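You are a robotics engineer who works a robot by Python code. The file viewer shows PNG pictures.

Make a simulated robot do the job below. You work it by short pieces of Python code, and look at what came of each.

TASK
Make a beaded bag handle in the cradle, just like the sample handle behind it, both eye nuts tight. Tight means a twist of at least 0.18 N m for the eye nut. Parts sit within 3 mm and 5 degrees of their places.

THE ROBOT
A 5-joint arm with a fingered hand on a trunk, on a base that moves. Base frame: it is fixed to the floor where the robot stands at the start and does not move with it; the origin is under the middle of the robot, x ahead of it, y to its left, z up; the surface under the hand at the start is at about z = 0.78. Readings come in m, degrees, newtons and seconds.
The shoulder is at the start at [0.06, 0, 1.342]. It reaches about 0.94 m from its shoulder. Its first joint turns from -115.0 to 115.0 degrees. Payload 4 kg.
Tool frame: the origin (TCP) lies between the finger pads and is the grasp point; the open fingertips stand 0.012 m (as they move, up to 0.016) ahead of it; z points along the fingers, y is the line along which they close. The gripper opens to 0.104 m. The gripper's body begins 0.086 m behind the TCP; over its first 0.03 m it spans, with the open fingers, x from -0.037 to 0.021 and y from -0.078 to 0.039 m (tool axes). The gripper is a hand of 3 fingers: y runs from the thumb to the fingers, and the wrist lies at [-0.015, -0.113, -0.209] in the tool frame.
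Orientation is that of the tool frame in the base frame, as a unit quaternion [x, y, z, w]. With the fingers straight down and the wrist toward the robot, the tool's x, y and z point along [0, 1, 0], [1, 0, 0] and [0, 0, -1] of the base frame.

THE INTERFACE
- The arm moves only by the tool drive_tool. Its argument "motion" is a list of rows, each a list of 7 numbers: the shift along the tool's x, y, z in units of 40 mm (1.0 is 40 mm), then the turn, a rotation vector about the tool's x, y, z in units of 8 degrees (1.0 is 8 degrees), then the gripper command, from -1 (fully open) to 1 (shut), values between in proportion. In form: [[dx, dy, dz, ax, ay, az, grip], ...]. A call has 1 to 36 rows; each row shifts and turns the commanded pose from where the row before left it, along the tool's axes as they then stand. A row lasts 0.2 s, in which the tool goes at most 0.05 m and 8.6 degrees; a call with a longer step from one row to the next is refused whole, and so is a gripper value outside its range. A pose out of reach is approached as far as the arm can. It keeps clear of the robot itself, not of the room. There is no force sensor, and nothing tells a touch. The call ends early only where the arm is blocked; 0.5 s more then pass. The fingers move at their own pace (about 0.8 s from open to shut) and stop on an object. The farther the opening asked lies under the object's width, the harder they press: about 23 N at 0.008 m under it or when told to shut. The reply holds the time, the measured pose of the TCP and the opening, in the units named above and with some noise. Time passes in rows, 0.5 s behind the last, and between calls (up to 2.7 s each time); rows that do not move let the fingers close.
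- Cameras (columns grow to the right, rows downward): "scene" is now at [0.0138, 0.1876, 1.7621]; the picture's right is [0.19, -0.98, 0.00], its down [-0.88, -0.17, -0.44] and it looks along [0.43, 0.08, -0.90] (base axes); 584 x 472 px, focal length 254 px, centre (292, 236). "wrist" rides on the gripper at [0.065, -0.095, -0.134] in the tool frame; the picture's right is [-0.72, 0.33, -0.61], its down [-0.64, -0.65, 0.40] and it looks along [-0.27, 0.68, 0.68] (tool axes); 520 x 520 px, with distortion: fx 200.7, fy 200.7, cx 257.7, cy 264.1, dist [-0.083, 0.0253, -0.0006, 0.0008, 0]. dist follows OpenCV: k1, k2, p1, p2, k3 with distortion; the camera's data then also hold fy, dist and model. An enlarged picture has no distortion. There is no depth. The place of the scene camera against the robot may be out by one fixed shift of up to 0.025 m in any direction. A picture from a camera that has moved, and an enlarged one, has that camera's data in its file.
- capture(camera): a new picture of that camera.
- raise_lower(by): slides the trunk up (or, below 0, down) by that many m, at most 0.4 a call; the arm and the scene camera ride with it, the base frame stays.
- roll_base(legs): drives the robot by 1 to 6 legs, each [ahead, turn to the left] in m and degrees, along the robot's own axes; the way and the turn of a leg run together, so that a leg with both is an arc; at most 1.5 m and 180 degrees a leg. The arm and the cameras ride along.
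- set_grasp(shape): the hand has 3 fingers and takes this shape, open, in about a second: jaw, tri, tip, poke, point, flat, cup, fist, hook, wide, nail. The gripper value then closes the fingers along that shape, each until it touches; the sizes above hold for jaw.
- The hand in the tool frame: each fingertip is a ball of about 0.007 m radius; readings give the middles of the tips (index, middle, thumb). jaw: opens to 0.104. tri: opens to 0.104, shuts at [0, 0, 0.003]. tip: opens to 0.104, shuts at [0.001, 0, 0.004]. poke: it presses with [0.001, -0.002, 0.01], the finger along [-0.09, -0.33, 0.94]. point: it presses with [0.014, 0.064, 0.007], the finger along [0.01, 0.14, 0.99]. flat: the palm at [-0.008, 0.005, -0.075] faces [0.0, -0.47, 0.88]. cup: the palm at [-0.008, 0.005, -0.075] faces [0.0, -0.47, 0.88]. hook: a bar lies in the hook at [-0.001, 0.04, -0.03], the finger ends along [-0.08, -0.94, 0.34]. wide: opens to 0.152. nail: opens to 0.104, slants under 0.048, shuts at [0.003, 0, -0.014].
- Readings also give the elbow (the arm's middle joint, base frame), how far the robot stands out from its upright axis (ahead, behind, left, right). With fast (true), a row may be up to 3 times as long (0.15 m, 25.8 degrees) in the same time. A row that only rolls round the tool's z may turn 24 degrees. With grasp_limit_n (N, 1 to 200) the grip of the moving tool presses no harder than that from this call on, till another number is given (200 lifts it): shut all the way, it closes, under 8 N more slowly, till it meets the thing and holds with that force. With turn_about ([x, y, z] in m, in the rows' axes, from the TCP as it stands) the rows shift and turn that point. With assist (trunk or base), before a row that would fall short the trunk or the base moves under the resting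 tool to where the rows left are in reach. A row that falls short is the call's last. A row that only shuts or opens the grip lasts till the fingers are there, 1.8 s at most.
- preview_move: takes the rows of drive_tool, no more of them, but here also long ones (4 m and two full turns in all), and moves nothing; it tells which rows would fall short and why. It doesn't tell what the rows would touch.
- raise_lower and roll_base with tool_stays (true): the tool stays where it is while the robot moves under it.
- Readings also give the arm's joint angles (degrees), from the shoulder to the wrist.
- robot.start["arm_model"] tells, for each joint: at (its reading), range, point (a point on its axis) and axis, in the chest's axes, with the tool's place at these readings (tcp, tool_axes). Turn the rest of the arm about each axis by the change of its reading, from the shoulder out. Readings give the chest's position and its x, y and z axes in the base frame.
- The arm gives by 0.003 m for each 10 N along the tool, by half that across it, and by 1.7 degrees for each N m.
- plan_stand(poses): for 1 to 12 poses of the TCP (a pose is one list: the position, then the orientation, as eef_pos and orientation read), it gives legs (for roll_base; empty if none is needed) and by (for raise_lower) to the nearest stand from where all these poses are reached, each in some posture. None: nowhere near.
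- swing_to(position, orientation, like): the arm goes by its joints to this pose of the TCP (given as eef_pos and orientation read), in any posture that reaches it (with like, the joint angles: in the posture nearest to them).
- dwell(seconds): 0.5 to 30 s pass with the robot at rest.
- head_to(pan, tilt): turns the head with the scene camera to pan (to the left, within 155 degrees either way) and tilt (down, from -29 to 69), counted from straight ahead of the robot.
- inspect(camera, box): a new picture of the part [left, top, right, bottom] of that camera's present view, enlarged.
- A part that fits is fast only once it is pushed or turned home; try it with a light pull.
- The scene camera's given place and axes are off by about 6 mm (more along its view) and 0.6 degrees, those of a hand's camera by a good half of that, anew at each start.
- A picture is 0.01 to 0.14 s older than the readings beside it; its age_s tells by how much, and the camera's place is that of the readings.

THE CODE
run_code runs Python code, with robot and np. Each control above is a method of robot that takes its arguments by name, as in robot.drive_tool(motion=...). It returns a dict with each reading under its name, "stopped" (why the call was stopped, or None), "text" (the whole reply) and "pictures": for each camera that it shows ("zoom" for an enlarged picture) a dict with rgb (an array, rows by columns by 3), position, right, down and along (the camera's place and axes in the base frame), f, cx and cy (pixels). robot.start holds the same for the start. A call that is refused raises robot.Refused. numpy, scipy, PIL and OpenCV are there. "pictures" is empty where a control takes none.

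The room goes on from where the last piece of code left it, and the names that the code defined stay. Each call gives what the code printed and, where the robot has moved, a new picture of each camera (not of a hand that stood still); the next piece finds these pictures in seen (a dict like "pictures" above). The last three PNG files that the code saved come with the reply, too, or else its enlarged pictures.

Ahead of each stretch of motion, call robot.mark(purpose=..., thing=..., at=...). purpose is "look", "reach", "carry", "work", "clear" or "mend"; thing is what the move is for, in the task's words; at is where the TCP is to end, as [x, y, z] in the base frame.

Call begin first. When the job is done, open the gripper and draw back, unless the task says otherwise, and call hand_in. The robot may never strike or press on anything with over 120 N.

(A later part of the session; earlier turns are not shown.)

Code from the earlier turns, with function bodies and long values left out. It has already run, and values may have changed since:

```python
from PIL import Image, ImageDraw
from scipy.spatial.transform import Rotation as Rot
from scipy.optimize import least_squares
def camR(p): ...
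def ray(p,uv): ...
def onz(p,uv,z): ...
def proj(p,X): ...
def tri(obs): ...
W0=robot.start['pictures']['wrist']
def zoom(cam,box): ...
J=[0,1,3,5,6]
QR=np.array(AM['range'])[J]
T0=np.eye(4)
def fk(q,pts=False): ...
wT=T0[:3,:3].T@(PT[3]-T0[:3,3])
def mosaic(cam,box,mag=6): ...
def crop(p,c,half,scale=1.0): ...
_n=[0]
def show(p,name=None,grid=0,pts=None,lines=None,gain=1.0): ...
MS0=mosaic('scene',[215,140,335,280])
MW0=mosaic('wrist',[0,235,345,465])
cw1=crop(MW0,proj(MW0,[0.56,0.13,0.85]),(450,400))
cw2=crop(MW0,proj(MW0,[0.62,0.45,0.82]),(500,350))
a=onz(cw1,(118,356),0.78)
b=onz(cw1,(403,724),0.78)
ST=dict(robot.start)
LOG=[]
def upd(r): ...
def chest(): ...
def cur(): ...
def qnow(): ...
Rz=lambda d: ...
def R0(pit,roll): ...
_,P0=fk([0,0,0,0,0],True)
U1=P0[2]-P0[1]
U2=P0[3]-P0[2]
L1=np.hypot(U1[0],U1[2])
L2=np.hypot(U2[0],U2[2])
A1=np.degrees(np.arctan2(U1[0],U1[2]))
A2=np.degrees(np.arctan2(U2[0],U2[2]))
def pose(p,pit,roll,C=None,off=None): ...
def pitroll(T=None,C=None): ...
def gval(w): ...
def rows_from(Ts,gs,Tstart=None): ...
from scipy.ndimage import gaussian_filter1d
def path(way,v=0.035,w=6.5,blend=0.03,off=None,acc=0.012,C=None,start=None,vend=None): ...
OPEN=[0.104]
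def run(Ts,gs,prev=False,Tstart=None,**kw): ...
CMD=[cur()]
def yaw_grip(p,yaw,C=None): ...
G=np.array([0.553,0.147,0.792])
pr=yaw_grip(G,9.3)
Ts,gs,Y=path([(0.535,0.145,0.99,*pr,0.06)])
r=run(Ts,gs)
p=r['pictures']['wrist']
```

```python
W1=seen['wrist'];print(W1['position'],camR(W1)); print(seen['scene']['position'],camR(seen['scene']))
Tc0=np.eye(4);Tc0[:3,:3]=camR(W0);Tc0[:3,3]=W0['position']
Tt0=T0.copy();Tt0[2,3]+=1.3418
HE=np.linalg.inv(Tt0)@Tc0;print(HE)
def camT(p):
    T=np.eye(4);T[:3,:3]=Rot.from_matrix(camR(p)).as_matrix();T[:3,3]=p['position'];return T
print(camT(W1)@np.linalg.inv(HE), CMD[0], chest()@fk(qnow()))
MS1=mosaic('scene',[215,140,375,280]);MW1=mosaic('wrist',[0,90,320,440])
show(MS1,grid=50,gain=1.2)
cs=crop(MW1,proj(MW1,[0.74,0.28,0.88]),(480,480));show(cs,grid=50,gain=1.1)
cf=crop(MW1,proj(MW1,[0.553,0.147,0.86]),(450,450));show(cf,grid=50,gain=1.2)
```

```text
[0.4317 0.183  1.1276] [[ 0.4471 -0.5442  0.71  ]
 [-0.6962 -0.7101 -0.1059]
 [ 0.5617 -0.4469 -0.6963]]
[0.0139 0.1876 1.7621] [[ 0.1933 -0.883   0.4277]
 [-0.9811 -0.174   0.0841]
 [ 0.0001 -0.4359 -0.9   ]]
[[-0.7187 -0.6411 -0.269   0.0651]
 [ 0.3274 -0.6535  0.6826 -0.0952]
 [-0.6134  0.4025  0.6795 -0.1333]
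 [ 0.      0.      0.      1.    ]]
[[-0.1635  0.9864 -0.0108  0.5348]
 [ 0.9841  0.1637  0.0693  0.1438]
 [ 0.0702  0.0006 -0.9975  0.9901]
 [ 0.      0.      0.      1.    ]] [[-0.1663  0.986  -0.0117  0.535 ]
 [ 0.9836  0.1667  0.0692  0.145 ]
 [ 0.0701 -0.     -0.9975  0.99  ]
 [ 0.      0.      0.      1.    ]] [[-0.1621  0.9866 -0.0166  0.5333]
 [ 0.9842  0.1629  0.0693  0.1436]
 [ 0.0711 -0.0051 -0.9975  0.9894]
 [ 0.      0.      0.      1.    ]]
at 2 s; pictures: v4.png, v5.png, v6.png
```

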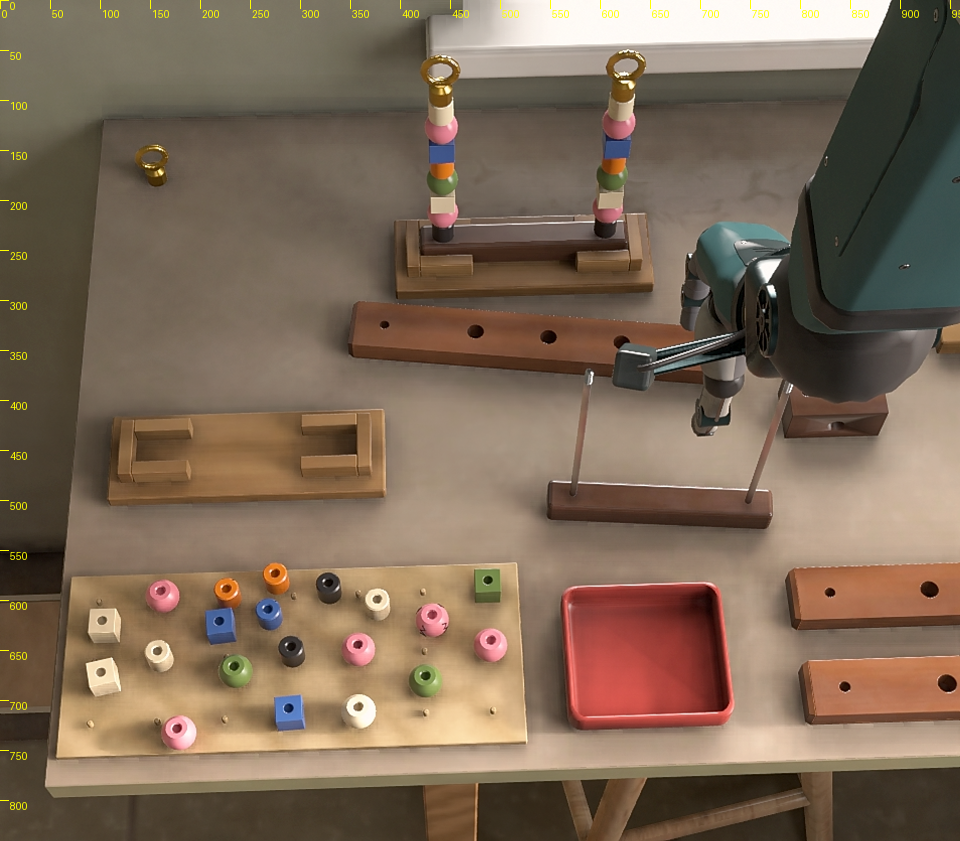

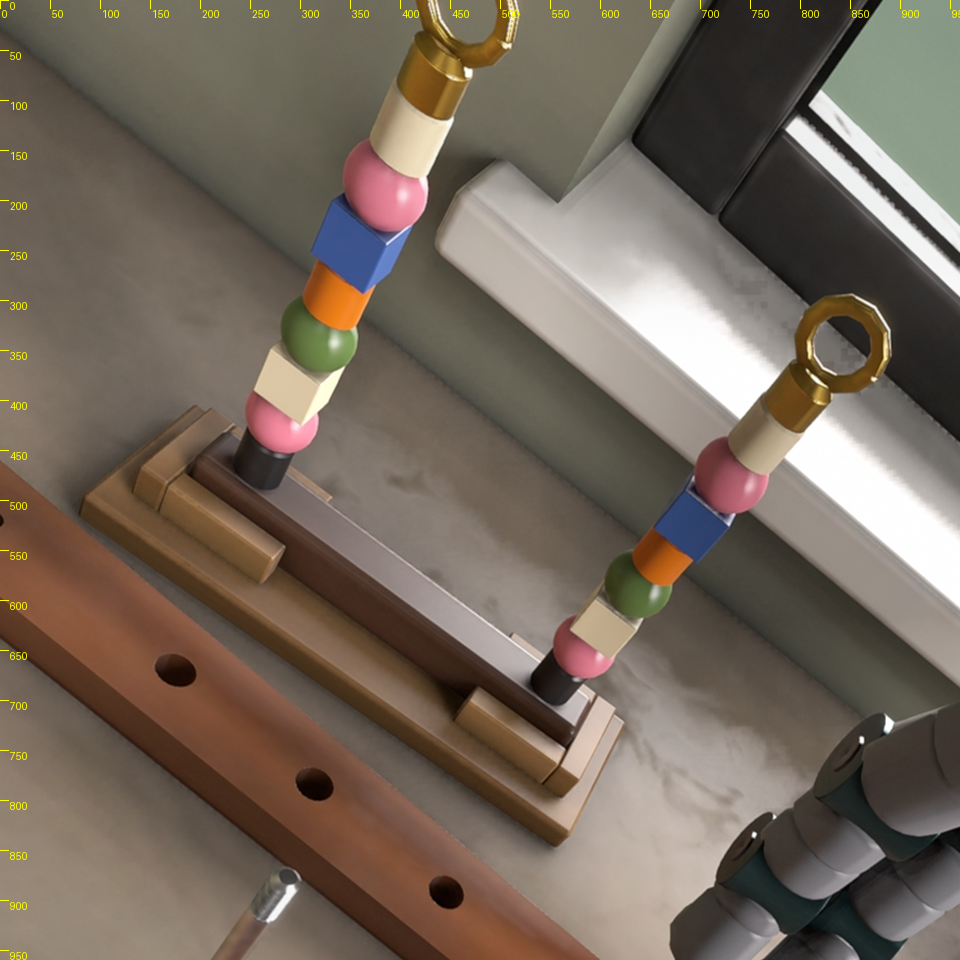

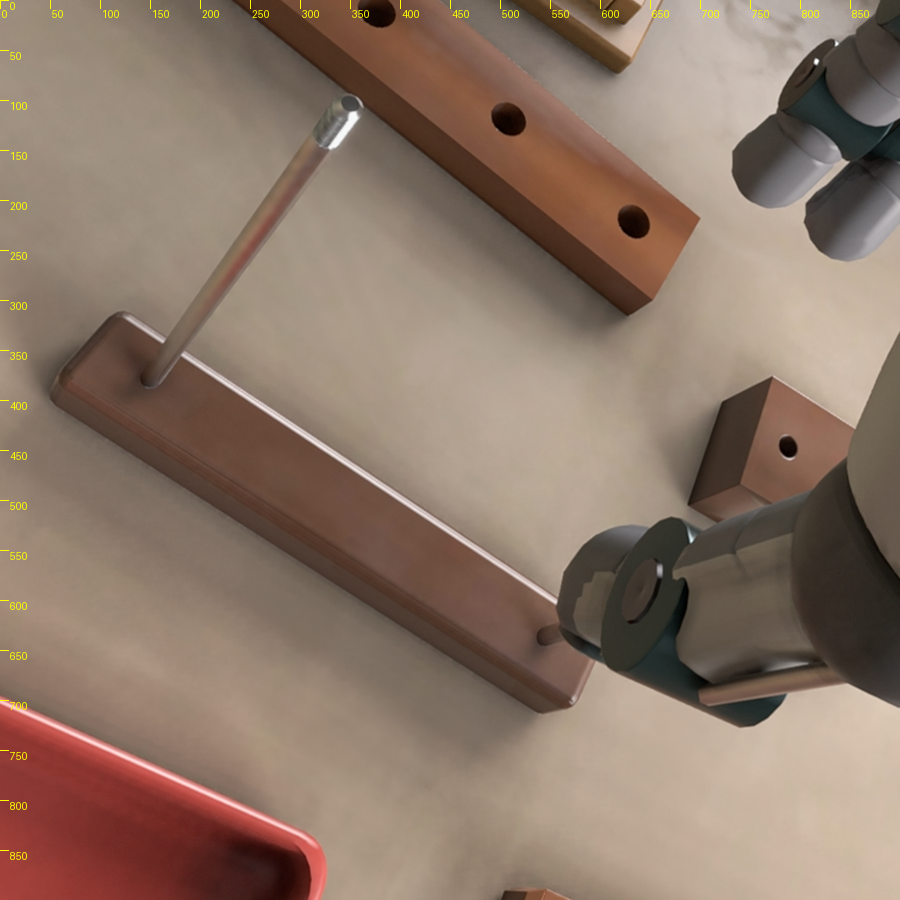

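```python
REC=[]
def rec():
    p=robot.capture(camera='wrist')['pictures']['wrist'];Tk=camT(p)@np.linalg.inv(HE)
    REC.append(dict(cam=Tk,eef=cur(),cmd=CMD[0].copy(),fk=chest()@fk(qnow())));return Tk
rec()
print('right rod base',tri([(cw1,(427,618)),(cf,(546,636))]))
print('corner',tri([(cw1,(447,700)),(cf,(573,701))]))
print('corner b',tri([(cw1,(405,726)),(cf,(541,712))]))
print('hole block',tri([(cw1,(441,262)),(cf,(633,221))]))
print('hole dark',tri([(cw1,(588,491)),(cf,(788,446))]))
def sheet(items,half=40,scale=3,cols=6,name=None,gain=1.2):
    """items: (picture, centre pixel, label). Cells show a cross at the centre pixel"""
    n=int(2*half*scale);rows=(len(items)+cols-1)//cols;im=Image.new('RGB',(n*min(cols,len(items)),n*rows));d=ImageDraw.Draw(im)
    for i,(p,c,lab) in enumerate(items):
        a=crop(p,c,half,scale)['rgb'];a=np.clip(255*(a/255.)**(1/gain),0,255).astype(np.uint8)
        x,y=(i%cols)*n,(i//cols)*n;im.paste(Image.fromarray(a),(x,y));m=n//2
        d.line([x+m-5,y+m,x+m+5,y+m],fill=(0,255,255));d.line([x+m,y+m-5,x+m,y+m+5],fill=(0,255,255));d.text((x+3,y+3),str(lab),fill=(255,255,0));d.rectangle([x,y,x+n,y+n],outline=(0,0,0))
    _n[0]+=1;im.save((name or f'v{_n[0]}')+'.png')
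ft=[(REC[-1]['cam']@np.r_[f,1])[:3] for f in ST['fingertips']]
cf2=crop(MW1,proj(MW1,REC[-1]['cam'][:3,3]),(300,350),1.5)
def circ(p,X,r,n=48):
    d=X-p['position'];d/=np.linalg.norm(d);a=np.cross(d,[0,0,1.]);a/=np.linalg.norm(a);b=np.cross(d,a);t=np.linspace(0,2*np.pi,n)
    return proj(p,X+r*(np.outer(np.cos(t),a)+np.outer(np.sin(t),b)))
show(cf2,grid=50,gain=1.4,lines=[circ(cf2,f,0.007) for f in ft])
cb=crop(MW1,proj(MW1,[0.50,0.32,0.79]),(450,600),0.9);show(cb,grid=50,gain=1.2)
cb0=crop(MW0,proj(MW0,[0.39,0.36,0.79]),(750,700),0.7);show(cb0,grid=50,gain=1.0)
```

```text
right rod base (array([0.5607, 0.0863, 0.8   ]), [np.float64(0.000824707864136334), np.float64(0.0008247078641363735)])
corner (array([0.5545, 0.0688, 0.7957]), [np.float64(0.0011787905220966793), np.float64(0.0011787905220966965)])
corner b (array([0.5522, 0.0697, 0.78  ]), [np.float64(0.0012275257520393279), np.float64(0.0012275257520393524)])
hole block (array([0.6869, 0.1414, 0.794 ]), [np.float64(0.0007036859157575898), np.float64(0.0007036859157575779)])
hole dark (array([0.6537, 0.0579, 0.8102]), [np.float64(0.0015793747146179958), np.float64(0.0015793747146180326)])
at 2 s; pictures: v7.png, v8.png, v9.png
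```

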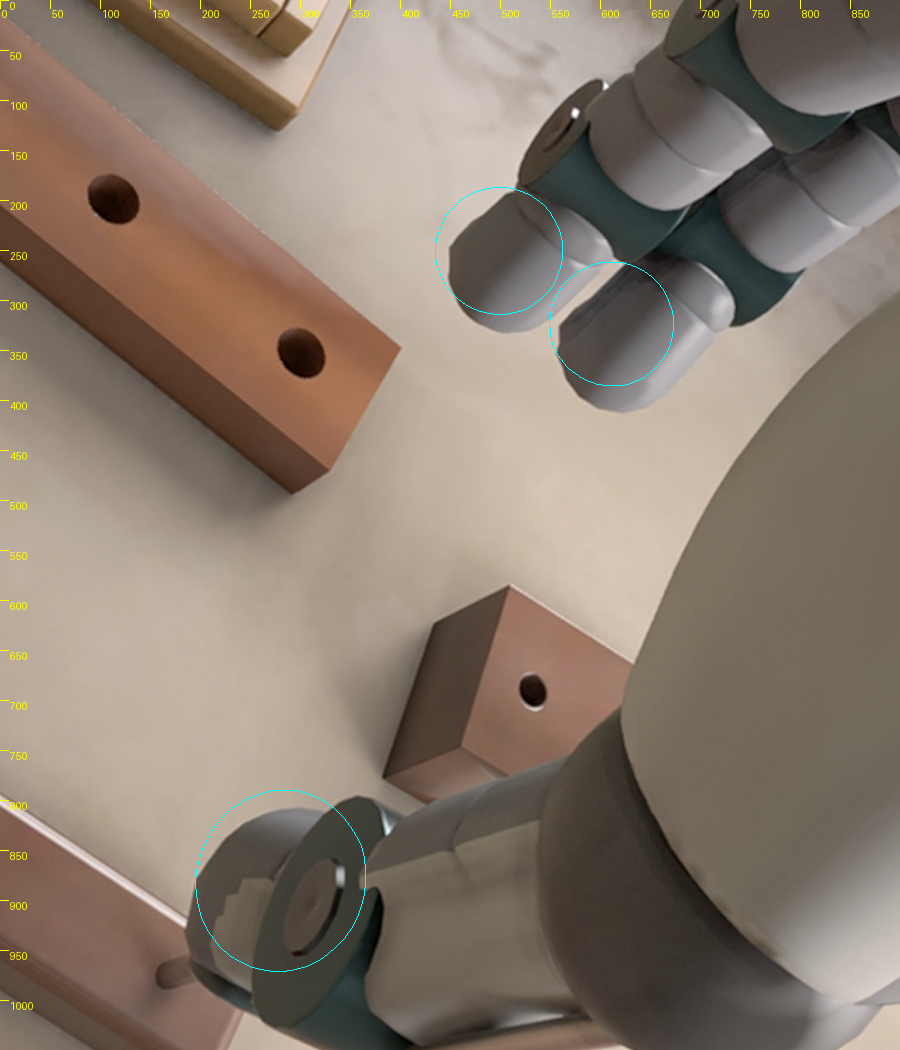

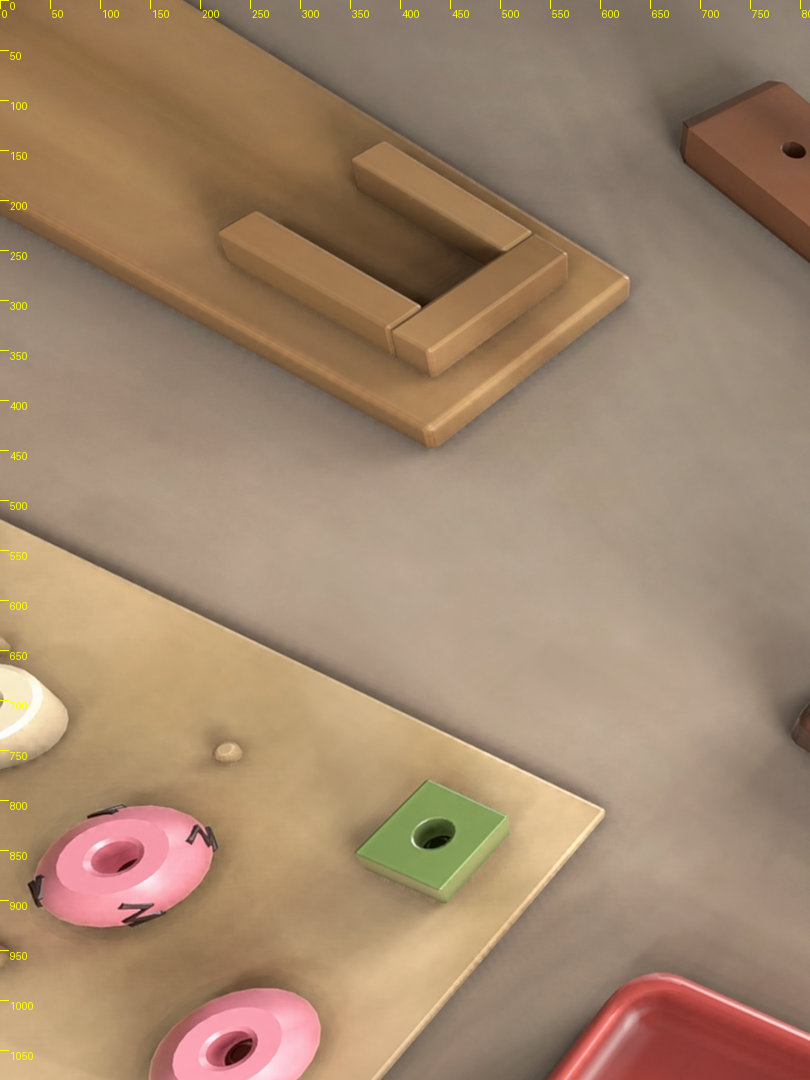

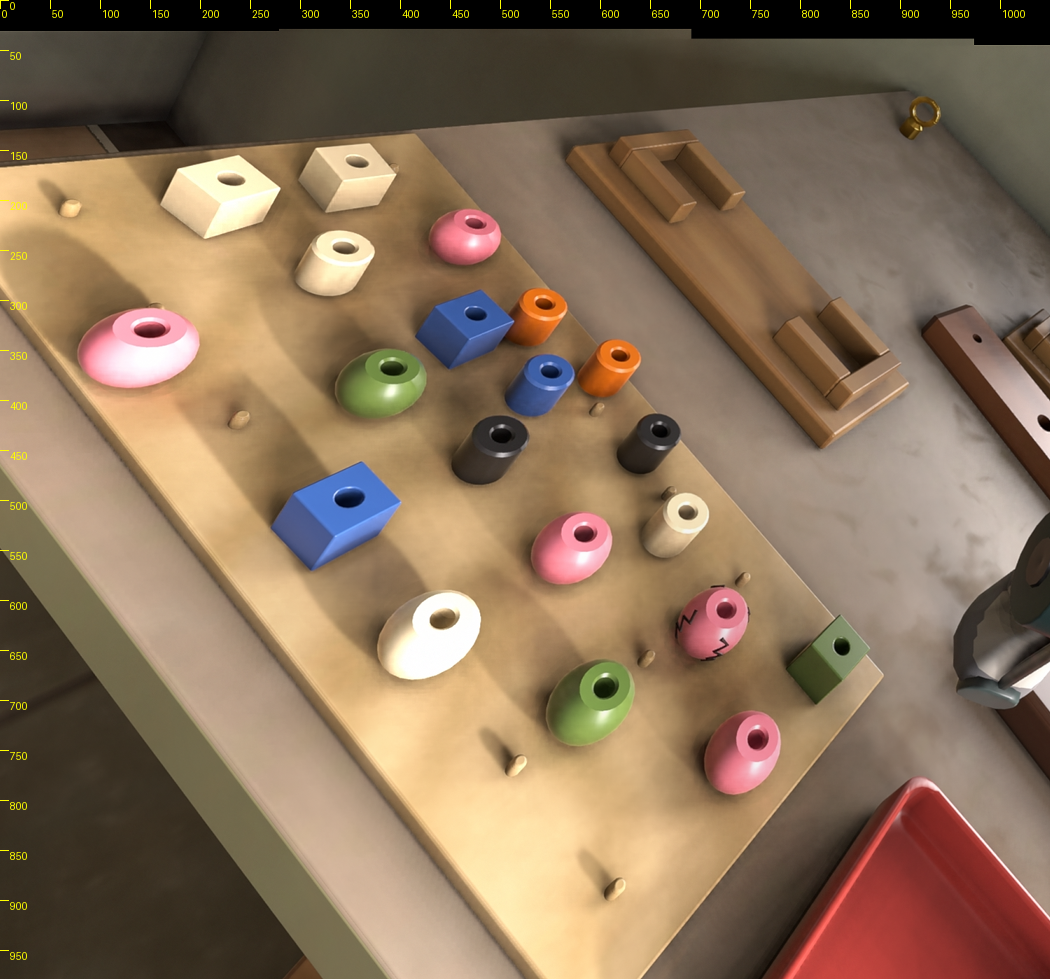

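```python
VIEWS={};OBS=[];TOBS=[];STAND=[0]
def addview(name,p,kind):
    VIEWS[name]=dict(T=camT(p),kind=kind,stand=STAND[0],C=chest())
def nrm(p,uv): return (np.array(uv,float)-[p['cx'],p['cy']])/p['f']
def ob(view,p,d,sig=1.0):
    for k,uv in d.items(): OBS.append((view,k,nrm(p,uv),sig/1200.))
addview('W0',W0,'w');addview('W1',W1,'w');addview('S0',MS1,'s')
ob('S0',MS1,dict(gcube=(488,580.5),crack=(431,614),pinkR=(489,639),pin16=(422,592),h1=(384,324),h2=(475,331),h3=(548,336),rodLb=(574,491),rodRb=(749,499),rodLt=(590,372),ring1=(152,157),sringL=(440,70),sringR=(626,66),
  or2=(275,574),blk1=(328,583),blk2=(291,646),bcubeN=(289,708),cball=(358,707),ccubeN=(101,672),ccubeF=(102,620),pinkN=(177,728),pinkF=(162,591),crNR=(385,490)),1.5)
ob('W0',cb0,dict(gcube=(841,646),crack=(726,610),pinkR=(757,739),pin16=(744,577),or2=(620,355),blk1=(660,431),blk2=(502,435),bcubeN=(349,497),cball=(444,618),ccubeN=(231,179),ccubeF=(357,161),pinkN=(149,330),pinkF=(474,223)),2)
ob('W0',cw2,dict(h1=(612,508),h2=(709,629),ring1=(538,185),crNR=(406,645)),1.5)
ob('W0',cw1,dict(rodRb=(427,618),h6=(441,262),dk=(588,491)),1.5)
ob('W1',cb,dict(gcube=(433,834),crack=(117,855),pinkR=(231,1047),pin16=(228,750),h1=(793,150),crNR=(431,428)),2)
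ob('W1',cs,dict(h2=(175,670),h3=(314,784),h4=(446,892),sringR=(843,343)),1.5)
ob('W1',cf,dict(rodLb=(151,380),rodRb=(546,636),rodLt=(351,103),h6=(633,221),dk=(788,446)),1.5)
# finger tips: tool-frame point, seen at
for f,uv in zip(ST['fingertips'],[(508,272),(620,349),(272,897)]): TOBS.append((np.array(f),nrm(cf2,uv),0.0008))
def SE(v):
    T=np.eye(4);T[:3,:3]=Rot.from_rotvec(v[3:]).as_matrix();T[:3,3]=v[:3];return T
CAL=dict(w=np.zeros(6),s=np.zeros(6),view={},stand={},pts={})
def standT(v): return SE(np.array([v[0],v[1],0,0,0,v[2]]))
def BA(sigv=(0.0004,0.001),verbose=True,fixstand=None):
    names=sorted({o[1] for o in OBS if len({k[0] for k in OBS if k[1]==o[1]})>1});vs=list(VIEWS);ob_=[o for o in OBS if o[1] in names]
    sts=sorted({v['stand'] for v in VIEWS.values()});fix=sts[-1] if fixstand is None else fixstand;sts=[s for s in sts if s!=fix]
    X0=[]
    for n in names:
        A=np.zeros((3,3));b=np.zeros(3)
        for o in ob_:
            if o[1]==n:
                T=VIEWS[o[0]]['T'];d=T[:3,:3]@np.r_[o[2],1];d/=np.linalg.norm(d);M=np.eye(3)-np.outer(d,d);A+=M;b+=M@T[:3,3]
        X0.append(np.linalg.solve(A+1e-9*np.eye(3),b))
    nv,ns=len(vs),len(sts);vi=np.array([vs.index(o[0]) for o in ob_]);pi=np.array([names.index(o[1]) for o in ob_]);uv=np.array([o[2] for o in ob_]);sg=np.array([o[3] for o in ob_])
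    def unpack(x): return x[:6],x[6:12],x[12:12+6*nv].reshape(nv,6),x[12+6*nv:12+6*nv+3*ns].reshape(ns,3),x[12+6*nv+3*ns:].reshape(-1,3)
    def res(x):
        w,s,dv,ds,X=unpack(x);Ts=[];Sw,Ss=SE(w),SE(s)
        for i,k in enumerate(vs):
            V=VIEWS[k];T=V['T']@(Sw if V['kind']=='w' else Ss)@SE(dv[i])
            if V['stand'] in sts: T=standT(ds[sts.index(V['stand'])])@T
            Ts.append(T)
        Ts=np.array(Ts);c=np.einsum('nij,ni->nj',Ts[vi,:3,:3],X[pi]-Ts[vi,:3,3]);e=(c[:,:2]/c[:,2:]-uv)/sg[:,None]
        Hi=np.linalg.inv(HE@Sw);et=[]
        for f,u,sm in TOBS:
            c=(Hi@np.r_[f,1])[:3];et+=list((c[:2]-u*c[2])/sm)
        return np.r_[e.ravel(),et,w[:3]/0.003,w[3:]/0.006,s[:3]/0.015,s[3:]/0.01,(dv[:,:3]/sigv[0]).ravel(),(dv[:,3:]/sigv[1]).ravel(),(ds/[0.02,0.02,0.03]).ravel()]
    s=least_squares(res,np.r_[CAL['w'],CAL['s'],np.zeros(6*nv+3*ns),np.ravel(X0)],loss='soft_l1',f_scale=2.0,x_scale=0.001)
    w,sc,dv,ds,X=unpack(s.x);CAL.update(w=w,s=sc,view=dict(zip(vs,dv)),stand=dict(zip(sts,ds)),pts=dict(zip(names,X)))
    e=s.fun[:2*len(ob_)].reshape(-1,2);cov=np.linalg.inv(s.jac.T@s.jac);sd=np.sqrt(np.diag(cov));CAL['sd']=dict(zip(names,unpack(sd)[4]))
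    if verbose:
        print('rms',np.sqrt((e**2).mean()).round(2),'wrist mm',(w[:3]*1e3).round(1),'+-',(sd[:3]*1e3).round(1),'deg',np.degrees(w[3:]).round(2),'+-',np.degrees(sd[3:6]).round(2),'\nscene mm',(sc[:3]*1e3).round(1),'deg',np.degrees(sc[3:]).round(2),'stands',CAL['stand'])
        print('tips',s.fun[2*len(ob_):2*len(ob_)+2*len(TOBS)].round(1))
        print('bad',[(o[0],o[1],r_.round(1)) for o,r_ in zip(ob_,e) if np.abs(r_).max()>2.5])
        print('view corr',{k:np.r_[v[:3]*1e3,np.degrees(v[3:])].round(2).tolist() for k,v in list(CAL['view'].items())[-5:]})
def fix(p,kind='w',view=None):
    T=camT(p)@SE(CAL[kind])
    if view is not None:
        T=T@SE(CAL['view'].get(view,np.zeros(6)))
        st=VIEWS[view]['stand']
        if st in CAL['stand']: T=standT(CAL['stand'][st])@T
    q=dict(p);q.update(position=T[:3,3],right=T[:3,0],down=T[:3,1],along=T[:3,2]);return q
BA()
for k,v in CAL['pts'].items(): print(k,v,(CAL['sd'][k]*1e3).round(1))
c=fix(cf,'w','W1')
print('bar bottom',onz(c,(53,402),0.78),onz(c,(541,712),0.78),tri([(fix(cw1,'w','W0'),(405,726)),(c,(541,712))]))
print('bar top corners',[onz(c,uv,CAL['pts']['rodLb'][2]) for uv in [(60,380),(122,311),(573,703)]])
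```

```text
rms 0.29 wrist mm [-0.3 -3.1 -1.5] +- [0.9 0.9 1.5] deg [-0.18 -0.08 -0.18] +- [0.25 0.22 0.23] 
scene mm [ 3.6  8.7 -3. ] deg [-0.13 -0.18 -0.63] stands {}
tips [-0.6  0.  -0.7 -0.7  1.6  0.5]
bad []
view corr {'W0': [0.11, 0.07, -0.07, -0.0, 0.02, -0.02], 'W1': [-0.12, -0.09, 0.03, -0.0, -0.01, 0.02], 'S0': [0.0, 0.01, -0.0, -0.0, -0.0, -0.01]}
bcubeN [0.3385 0.3681 0.8024] [2.5 2.9 5. ]
blk1 [0.435  0.3652 0.8004] [3.2 2.4 4.2]
blk2 [0.3832 0.3786 0.8002] [2.8 2.8 4.5]
cball [0.3493 0.323  0.802 ] [3.2 2.7 6.5]
ccubeF [0.3756 0.5109 0.8   ] [2.4 3.4 3.3]
ccubeN [0.3386 0.4998 0.7998] [2.1 3.4 3.3]
crNR [0.5224 0.3465 0.788 ] [1.9 1.5 2. ]
crack [0.426  0.2893 0.8008] [1.4 1.3 1.7]
dk [0.6537 0.0586 0.8112] [2.5 1.8 2.8]
gcube [0.4593 0.2569 0.8015] [1.4 1.2 1.8]
h1 [0.6587 0.3775 0.7945] [2.9 1.9 2.7]
h2 [0.6672 0.3084 0.7944] [2.8 1.6 2.7]
h3 [0.6729 0.253  0.7956] [ 9.6  2.8 13.2]
h6 [0.6865 0.1424 0.7948] [3.  1.5 3.1]
or2 [0.4339 0.4028 0.8013] [3.  2.6 3.9]
pin16 [0.4489 0.3012 0.7861] [1.5 1.4 1.9]
pinkF [0.4044 0.4765 0.8012] [2.6 3.2 3.5]
pinkN [0.3103 0.4381 0.7995] [1.9 3.2 3.8]
pinkR [0.4156 0.246  0.8009] [1.3 1.2 1.7]
ring1 [0.7743 0.5952 0.8007] [5.5 3.9 4.2]
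rodLb [0.5378 0.2098 0.808 ] [2.8 1.2 7.3]
rodLt [0.5386 0.2105 0.9597] [ 8.6  2.1 13.7]
rodRb [0.5606 0.0868 0.8005] [1.5 1.2 2.3]
sringR [0.7674 0.2274 0.985 ] [4.4 1.4 2.6]
bar bottom [0.5273 0.2241 0.78  ] [0.5521 0.0696 0.78  ] (array([0.552 , 0.0701, 0.7806]), [np.float64(0.00024479613851581425), np.float64(0.0002447961385157947)])
bar top corners [array([0.5241, 0.2239, 0.808 ]), array([0.5451, 0.2274, 0.808 ]), array([0.5497, 0.0728, 0.808 ])]
at 2 s; pictures: none, as the robot has not moved
```

```python
c=fix(cf,'w','W1');rl=onz(c,(151,380),0.799);rr=onz(c,(546,636),0.799);print(rl,rr,np.linalg.norm(rl-rr),np.degrees(np.arctan2(*(rl-rr)[1::-1])))
u=(rl-rr)/np.linalg.norm(rl-rr);G=(rl+rr)/2+0.005*u;G[2]=0.7955;pr=yaw_grip(G,9.3);print(G,pr)
def now():
    """best estimate of the tool pose: from the hand camera's data"""
    p=robot.capture(camera='wrist')['pictures']['wrist'];return camT(p)@np.linalg.inv(HE)
def go(way,grasp_limit_n=None,Tstart=None,extra=0,**kw):
    T=now() if Tstart is None else Tstart;o=np.zeros(3) if kw.get('off') is None else np.array(kw['off'])
    Ts,gs,Y=path(way,start=np.r_[T[:3,3]+T[:3,:3]@o,pitroll(T),OPEN[0]],**kw)
    Ts+= [Ts[-1]]*extra;gs+=[gs[-1]]*extra
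    k={} if grasp_limit_n is None else dict(grasp_limit_n=grasp_limit_n)
    r=run(Ts,gs,Tstart=T,**k);Tk=rec()
    print('   cam-cmd mm',((Tk[:3,3]-Ts[-1][:3,3])*1e3).round(1),'deg',np.degrees(Rot.from_matrix(Tk[:3,:3]@Ts[-1][:3,:3].T).as_rotvec()).round(2),len(Ts),'rows')
    return r
zt=pose(G,*pr)[0][:3,2]
r=go([(*(G-zt*0.12),*pr,0.05),(*G,*pr,0.044)],vend=0.005)
```

```text
[0.5408 0.2105 0.799 ] [0.5612 0.0866 0.799 ] 0.1256008918129146 99.33534905584935
[0.5502 0.1535 0.7955] [142.7549   7.5762]
t 5.0 pos [0.5475 0.1562 0.7943] err mm [-2.7  2.7 -1.2] deg [-0.12  0.18  0.13] open 0.0452
   cam-cmd mm [0.7 1.9 0.8] deg [-0.02 -0.02  0.1 ] 11 rows
at 5 s; pictures: scene, wrist
```

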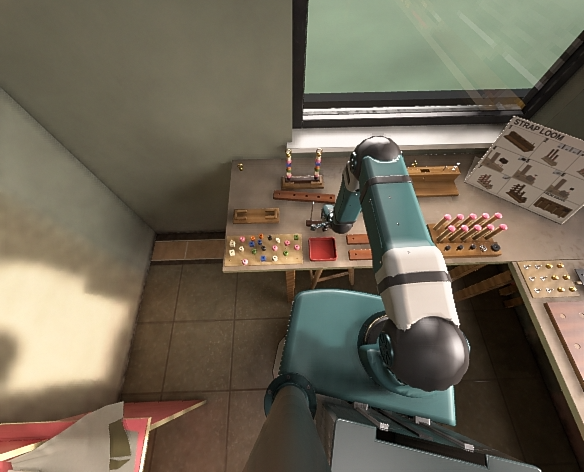

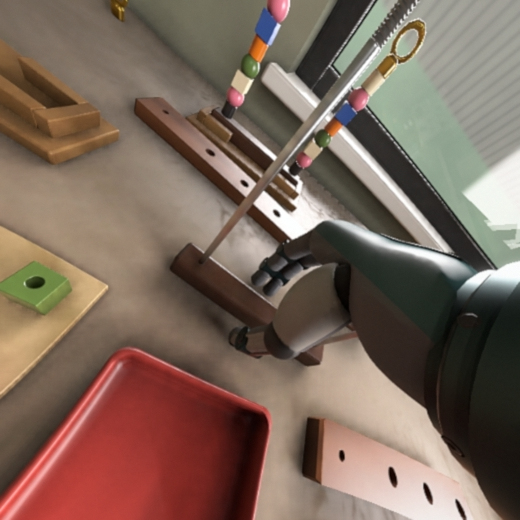

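```python
for R_ in REC: print({k:v[:3,3] for k,v in R_.items()})
print(ST['joint angles'],pose(G,*pr)[1],ST['fingertips'],ST['chest position'])
MW2=mosaic('wrist',[0,0,440,400]);addview('W2',MW2,'w')
c2=fix(MW2);ks=['gcube','crNR','h1','h2','h3','rodLb','sringR']
sheet([(MW2,proj(c2,CAL['pts'][k]),k) for k in ks],half=60,scale=2,cols=4)
PRED={k:proj(c2,CAL['pts'][k]) for k in ks}
cc=crop(c2,proj(c2,G+[0,0.02,0]),(550,450));Tk=REC[-1]['cam']
show(cc,grid=50,gain=1.4,lines=[circ(cc,(Tk@np.r_[f,1])[:3],0.007) for f in ST['fingertips']],pts=proj(cc,[rl,rr]))
```

```text
{'cam': array([0.5348, 0.1438, 0.9901]), 'eef': array([0.5326, 0.1451, 0.9885]), 'cmd': array([0.535, 0.145, 0.99 ]), 'fk': array([0.5333, 0.1436, 0.9894])}
{'cam': array([0.5509, 0.1554, 0.7963]), 'eef': array([0.5475, 0.1562, 0.7943]), 'cmd': array([0.5502, 0.1535, 0.7955]), 'fk': array([0.5493, 0.1539, 0.7952])}
[-15.4, 81.5, 0.0, 95.6, 0.0, -34.2, 7.6] [-15.338   81.4973  95.5649 -34.3073   7.5762] [[0.006, 0.0283, 0.0042], [-0.0111, 0.0283, 0.0033], [-0.0001, -0.0298, 0.0033]] [0.0008, -0.0009, 1.3418]
at 5 s; pictures: v10.png, v11.png
```

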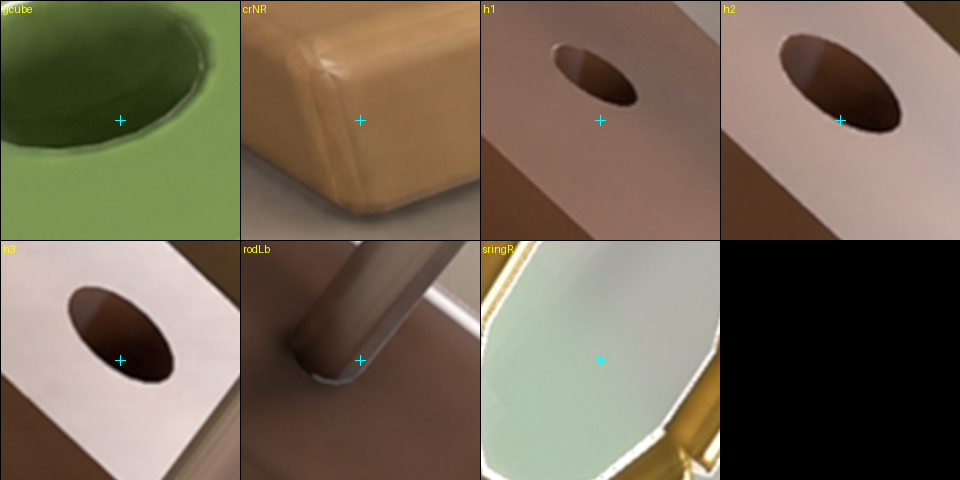

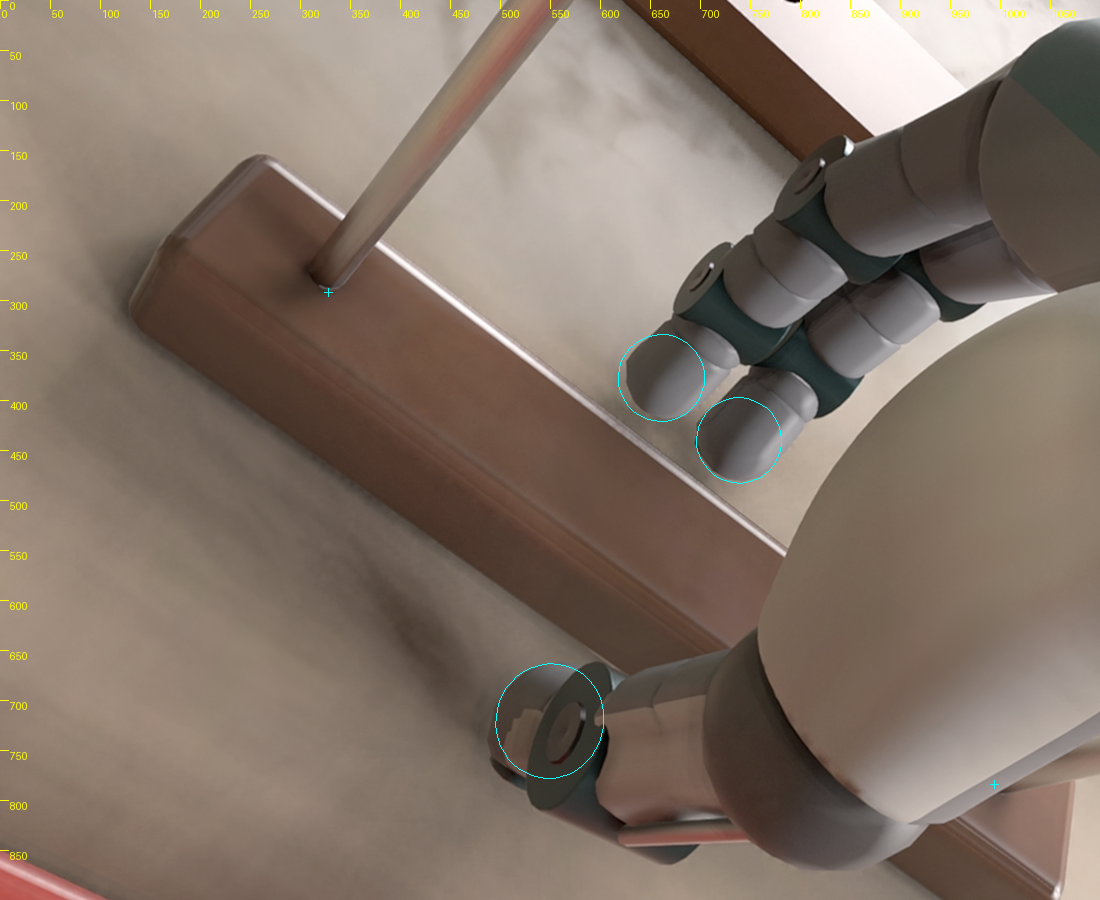

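```python
def picks(view,p,pred,keys,px,half=60,scale=2,cols=4,sig=1.5):
    n=int(2*half*scale)
    for i,k in enumerate(keys):
        if k in px:
            x,y=px[k];uv=pred[k]+(np.array([x-(i%cols)*n,y-(i//cols)*n])-n//2)/scale;ob(view,p,{k:uv},sig)
picks('W2',MW2,PRED,ks,dict(gcube=(78,76),crNR=(330,69),h1=(595,75),h2=(840,83),h3=(121,334),rodLb=(327,349)))
for f,uv in zip(ST['fingertips'],[(667,376),(738,440),(545,724)]): TOBS.append((np.array(f),nrm(cc,uv),0.0008))
BA(sigv=(0.0007,0.002))
for k,v in CAL['pts'].items(): print(k,v,(CAL['sd'][k]*1e3).round(1))
c=fix(cc,'w','W2');print(tri([(c,(130,314)),(fix(cf,'w','W1'),(51,398))]),onz(c,(132,318),0.78),onz(c,(620,672),0.78))
```

```text
rms 0.31 wrist mm [-0.1 -2.3 -0.2] +- [0.7 0.7 1.4] deg [-0.03 -0.15 -0.21] +- [0.2  0.2  0.22] 
scene mm [5.1 8.7 2.7] deg [-0.08 -0.26 -0.66] stands {}
tips [-0.5 -0.1 -0.6 -0.7  1.3  0.8 -1.1  0.2  0.3  0.   0.6 -0.4]
bad []
view corr {'W0': [0.21, 0.16, -0.02, 0.03, 0.09, -0.03], 'W1': [-0.37, -0.47, -0.2, 0.01, -0.06, 0.08], 'S0': [0.01, 0.02, 0.01, -0.0, -0.01, -0.02], 'W2': [0.14, 0.31, 0.14, -0.06, -0.01, -0.04]}
bcubeN [0.3395 0.3675 0.8034] [2.5 2.7 5. ]
blk1 [0.4353 0.3646 0.8021] [3.1 2.2 4.2]
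blk2 [0.3839 0.378  0.8016] [2.8 2.5 4.5]
cball [0.3505 0.3226 0.8029] [3.2 2.6 6.5]
ccubeF [0.376  0.5094 0.8015] [2.4 3.1 3.5]
ccubeN [0.3393 0.4984 0.8011] [2.1 3.1 3.5]
crNR [0.5221 0.3462 0.7899] [1.6 1.1 1.7]
crack [0.4265 0.2892 0.8024] [1.3 1.  1.6]
dk [0.652  0.0609 0.8139] [2.3 1.5 2.6]
gcube [0.4598 0.257  0.8029] [1.3 0.9 1.6]
h1 [0.6569 0.3768 0.7976] [2.3 1.4 2.1]
h2 [0.6652 0.3083 0.7975] [2.1 1.2 2. ]
h3 [0.6716 0.2535 0.7977] [2.1 1.1 2.1]
h6 [0.6843 0.1441 0.7979] [2.7 1.2 2.8]
or2 [0.4341 0.402  0.803 ] [2.9 2.4 3.9]
pin16 [0.4493 0.3011 0.7879] [1.4 1.1 1.8]
pinkF [0.4047 0.4753 0.8028] [2.6 2.9 3.6]
pinkN [0.3113 0.437  0.8006] [1.9 3.  3.9]
pinkR [0.4163 0.2461 0.8024] [1.2 1.  1.6]
ring1 [0.7711 0.5933 0.8038] [5.2 3.5 4. ]
rodLb [0.54   0.2113 0.8028] [1.5 0.8 2.1]
rodLt [0.5399 0.211  0.9578] [ 8.4  2.1 13.3]
rodRb [0.5603 0.0885 0.8027] [1.5 1.  2.1]
sringR [0.7657 0.228  0.9854] [4.2 1.4 2.4]
(array([0.5249, 0.2259, 0.7902]), [np.float64(0.0011737050468059035), np.float64(0.0011737050468058432)]) [0.5295 0.2284 0.78  ] [0.5425 0.1426 0.78  ]
at 5 s; pictures: none, as the robot has not moved
```

```python
def grip(w,**kw):
    r=upd(robot.drive_tool(motion=[[0,0,0,0,0,0,gval(w)]],**kw));OPEN[0]=w;print('t',r['t'],'open',r['opening'],r['fingertips'],r['eef_pos']);return r
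grip(0.0)
PRF=pr.copy()
robot.mark(purpose='carry',thing='handle frame to the cradle',at=[0.531,0.45,0.804])
r=go([(G[0],G[1],0.84,*PRF,0),(0.50,0.10,0.89,*PRF,0)],v=0.028,acc=0.008)
print(r['fingertips'])
```

```text
t 6.8 open 0.019 [[0.0045, 0.0154, 0.004], [-0.0109, 0.0161, 0.004], [0.0, -0.0171, 0.0022]] [0.5476, 0.1562, 0.7943]
t 9.0 pos [0.4967 0.0999 0.8889] err mm [-3.3 -0.1 -1.1] deg [-0.04 -0.01 -0.04] open 0.0189
   cam-cmd mm [ 0.5 -0.2 -0.8] deg [-0.09 -0.17  0.07] 9 rows
[[0.0045, 0.0154, 0.004], [-0.0109, 0.0161, 0.004], [0.0, -0.0171, 0.0022]]
at 9 s; pictures: scene, wrist
```

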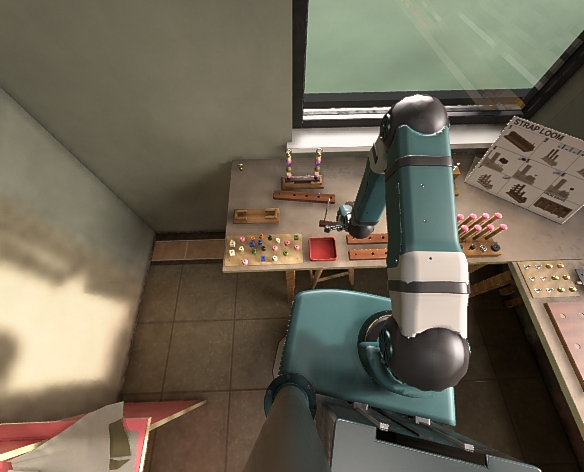

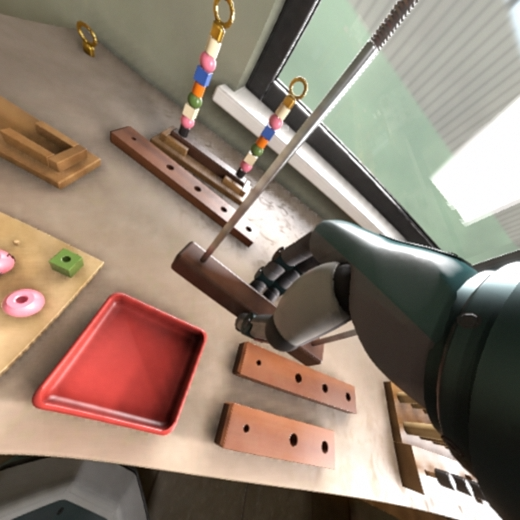

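```python
print({k:v[:3,3] for k,v in REC[-1].items()})
MW3=mosaic('wrist',[0,0,440,400]);addview('W3',MW3,'w')
c3=fix(MW3);ks=['gcube','crNR','h1','h2','h3','pinkR','pin16','ring1']
PRED={k:proj(c3,CAL['pts'][k]) for k in ks}
sheet([(MW3,PRED[k],k) for k in ks],half=60,scale=2,cols=4)
Tk=REC[-1]['cam'];cc3=crop(c3,proj(c3,Tk[:3,3]+[0,0.02,0]),(550,450))
show(cc3,grid=50,gain=1.4,lines=[circ(cc3,(Tk@np.r_[f,1])[:3],0.007) for f in ST['fingertips']])
cr3=crop(c3,proj(c3,Tk[:3,3]+[-0.012,0.057,0.145]),(450,450));show(cr3,grid=50)
```

```text
{'cam': array([0.5005, 0.0998, 0.8892]), 'eef': array([0.4967, 0.0999, 0.8889]), 'cmd': array([0.5 , 0.1 , 0.89]), 'fk': array([0.4989, 0.0992, 0.8899])}
at 9 s; pictures: v12.png, v13.png, v14.png
```

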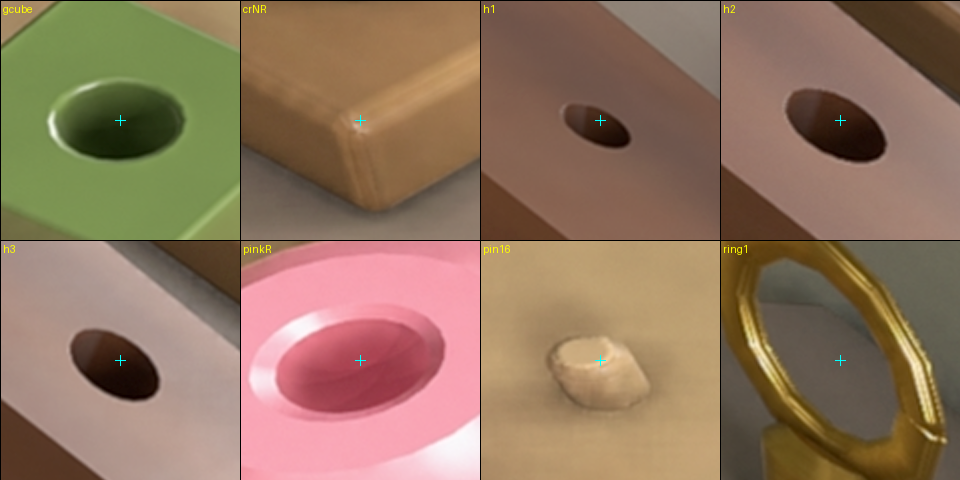

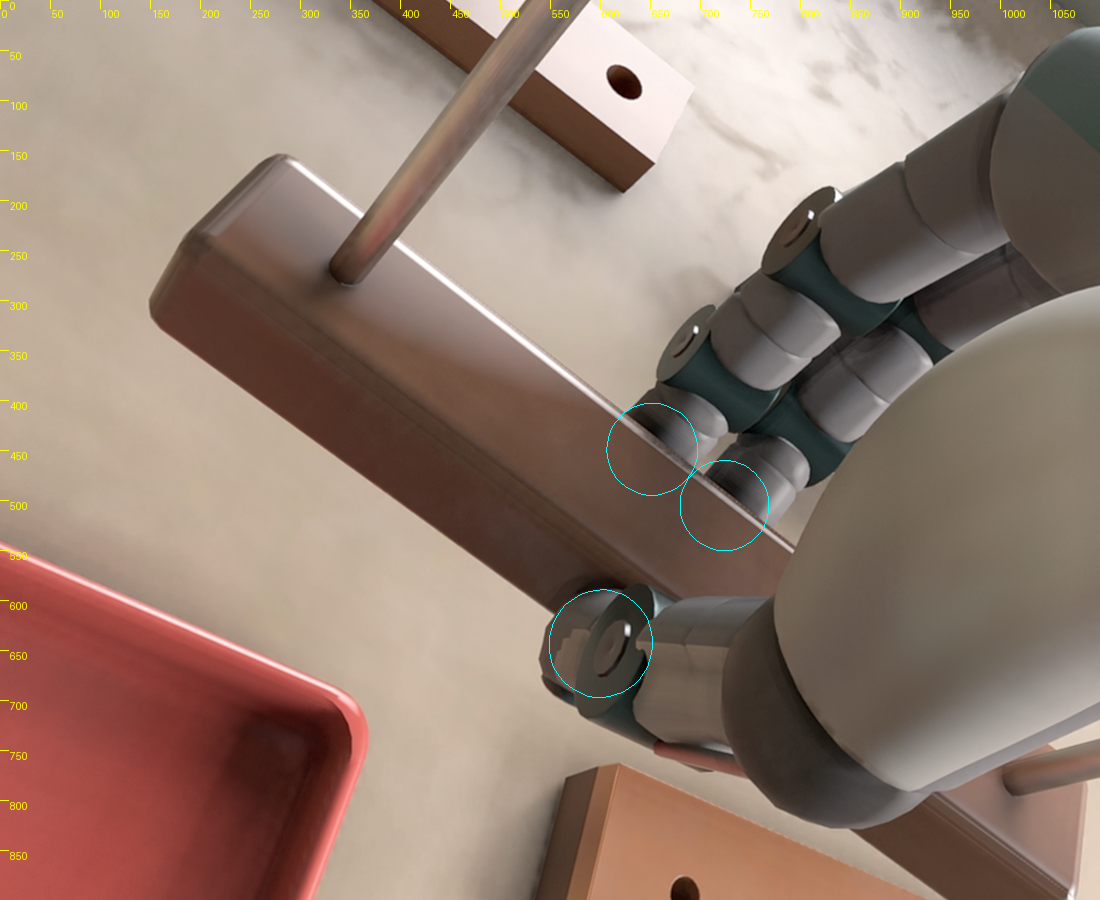

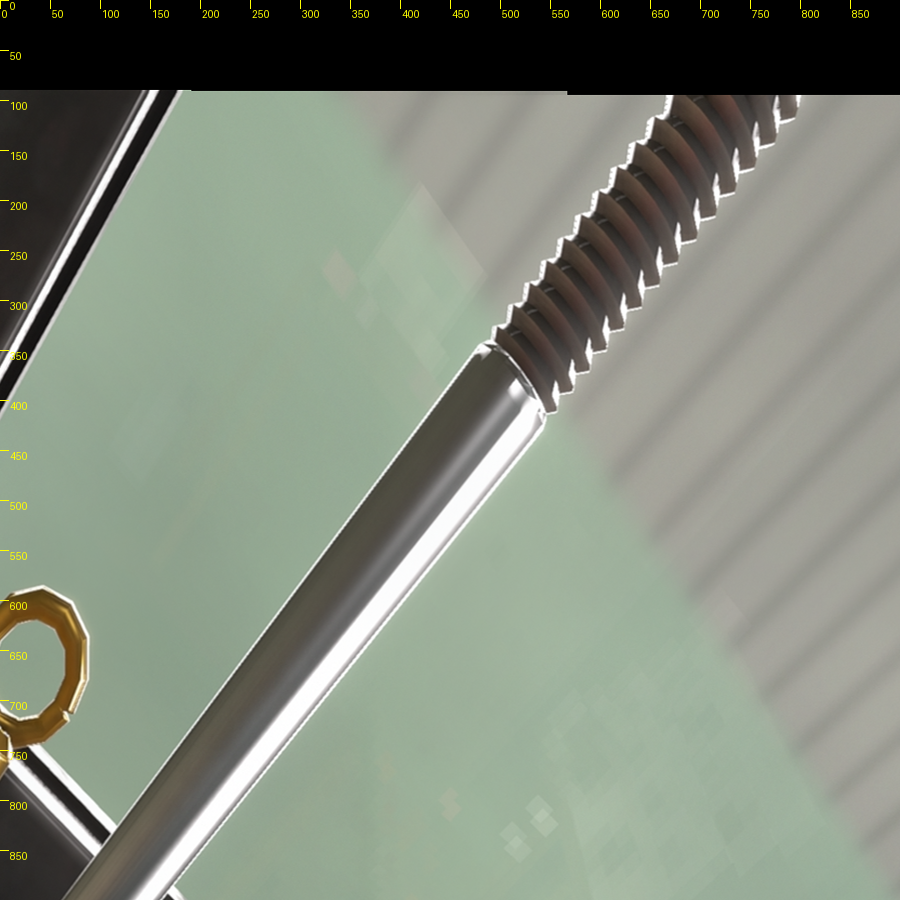

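```python
picks('W3',MW3,PRED,ks,dict(gcube=(117,119),crNR=(357,123),h1=(596,125),h2=(836,125),h3=(115,365),pinkR=(349,362),pin16=(584,353),ring1=(828,344)))
BA(sigv=(0.0006,0.0015))
def trueT(view):
    V=VIEWS[view];T=V['T']@SE(CAL['w'])@SE(CAL['view'][view])
    if V['stand'] in CAL['stand']: T=standT(CAL['stand'][V['stand']])@T
    return T@np.linalg.inv(HE@SE(CAL['w']))
def intool(p):
    """the picture with its camera given in the tool frame"""
    H=HE@SE(CAL['w']);q=dict(p);q.update(position=H[:3,3],right=H[:3,0],down=H[:3,1],along=H[:3,2]);return q
T2=trueT('W2');T2i=np.linalg.inv(T2)
zt_=(CAL['pts']['rodLb'][2]+CAL['pts']['rodRb'][2])/2
RL=CAL['pts']['rodLb'].copy();RR=CAL['pts']['rodRb'].copy();RL[2]=RR[2]=zt_;print(RL,RR,np.linalg.norm(RL-RR))
u=(RL-RR)/np.linalg.norm(RL-RR);F=np.eye(4);F[:3,1]=u;F[:3,2]=[0,0,1];F[:3,0]=np.cross(u,[0,0,1]);F[:3,3]=(RL+RR)/2
FT=T2i@F;print(FT)
hs=np.linalg.norm(RL-RR)/2
def frame_lines(F,L=0.0785,Wd=0.011,Hh=0.020):
    g=lambda *p:(F@np.r_[p,1])[:3]
    top=[g(-Wd,-L,0),g(-Wd,L,0),g(Wd,L,0),g(Wd,-L,0),g(-Wd,-L,0)];bot=[g(-Wd,-L,-Hh),g(-Wd,L,-Hh),g(-Wd,L,0)]
    return [top,bot,[g(0,hs,0),g(0,hs,0.155)],[g(0,-hs,0),g(0,-hs,0.155)]]
big=crop(intool(MW3),proj(intool(MW3),[0.03,0,-0.04]),(1100,1150),0.5)
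show(big,grid=50,gain=1.3,lines=[proj(big,np.array(l)) for l in frame_lines(FT)])
q=intool(cc3);show(q,grid=50,gain=1.4,lines=[proj(q,np.array(l)) for l in frame_lines(FT)])
w0=fix(cw2,'w','W0');zc=CAL['pts']['crNR'][2]
P=[onz(w0,uv,zc) for uv in [(36,235),(406,645),(513,571)]];print(P,np.degrees(np.arctan2(*(P[0]-P[1])[1::-1]))-90)
s0=fix(MS1,'s','S0');P=[onz(s0,uv,zc) for uv in [(108,498),(385,490),(383,409),(113,418)]];print(P,np.mean(P,0),np.degrees(np.arctan2(*(P[0]-P[1]+P[3]-P[2])[1::-1]))-90)
print('frame yaw',np.degrees(np.arctan2(F[1,0],F[0,0])))
```

```text
rms 0.36 wrist mm [-0.3 -2.2 -0.2] +- [0.6 0.6 1.3] deg [ 0.01 -0.07 -0.16] +- [0.18 0.17 0.19] 
scene mm [4.2 8.5 4. ] deg [-0.09 -0.22 -0.63] stands {}
tips [-0.6 -0.1 -0.6 -0.8  1.4  0.7 -1.1  0.2  0.3 -0.   0.7 -0.4]
bad []
view corr {'W0': [0.33, 0.21, 0.04, 0.01, 0.07, -0.01], 'W1': [-0.54, -0.43, -0.29, -0.02, -0.08, 0.07], 'S0': [0.01, 0.01, 0.01, -0.0, -0.0, -0.01], 'W2': [-0.01, 0.26, 0.36, -0.06, -0.02, -0.02], 'W3': [0.18, 0.02, -0.18, 0.05, 0.04, -0.02]}
[0.5399 0.2114 0.8028] [0.56   0.0886 0.8028] 0.12437594643849507
[[-0.0009  0.9968  0.0788 -0.0043]
 [ 1.0001  0.001  -0.0008 -0.0017]
 [-0.001   0.0789 -0.9969 -0.0074]
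 [ 0.      0.      0.      1.    ]]
[array([0.4732, 0.5378, 0.79  ]), array([0.5227, 0.3467, 0.79  ]), array([0.5884, 0.363 , 0.79  ])] 14.536767495253102
[array([0.4739, 0.5382, 0.79  ]), array([0.5213, 0.3448, 0.79  ]), array([0.5877, 0.3618, 0.79  ]), array([0.5391, 0.555 , 0.79  ])] [0.5305 0.45   0.79  ] 13.936440189645921
frame yaw 9.338288600403517
at 9 s; pictures: v15.png, v16.png
```

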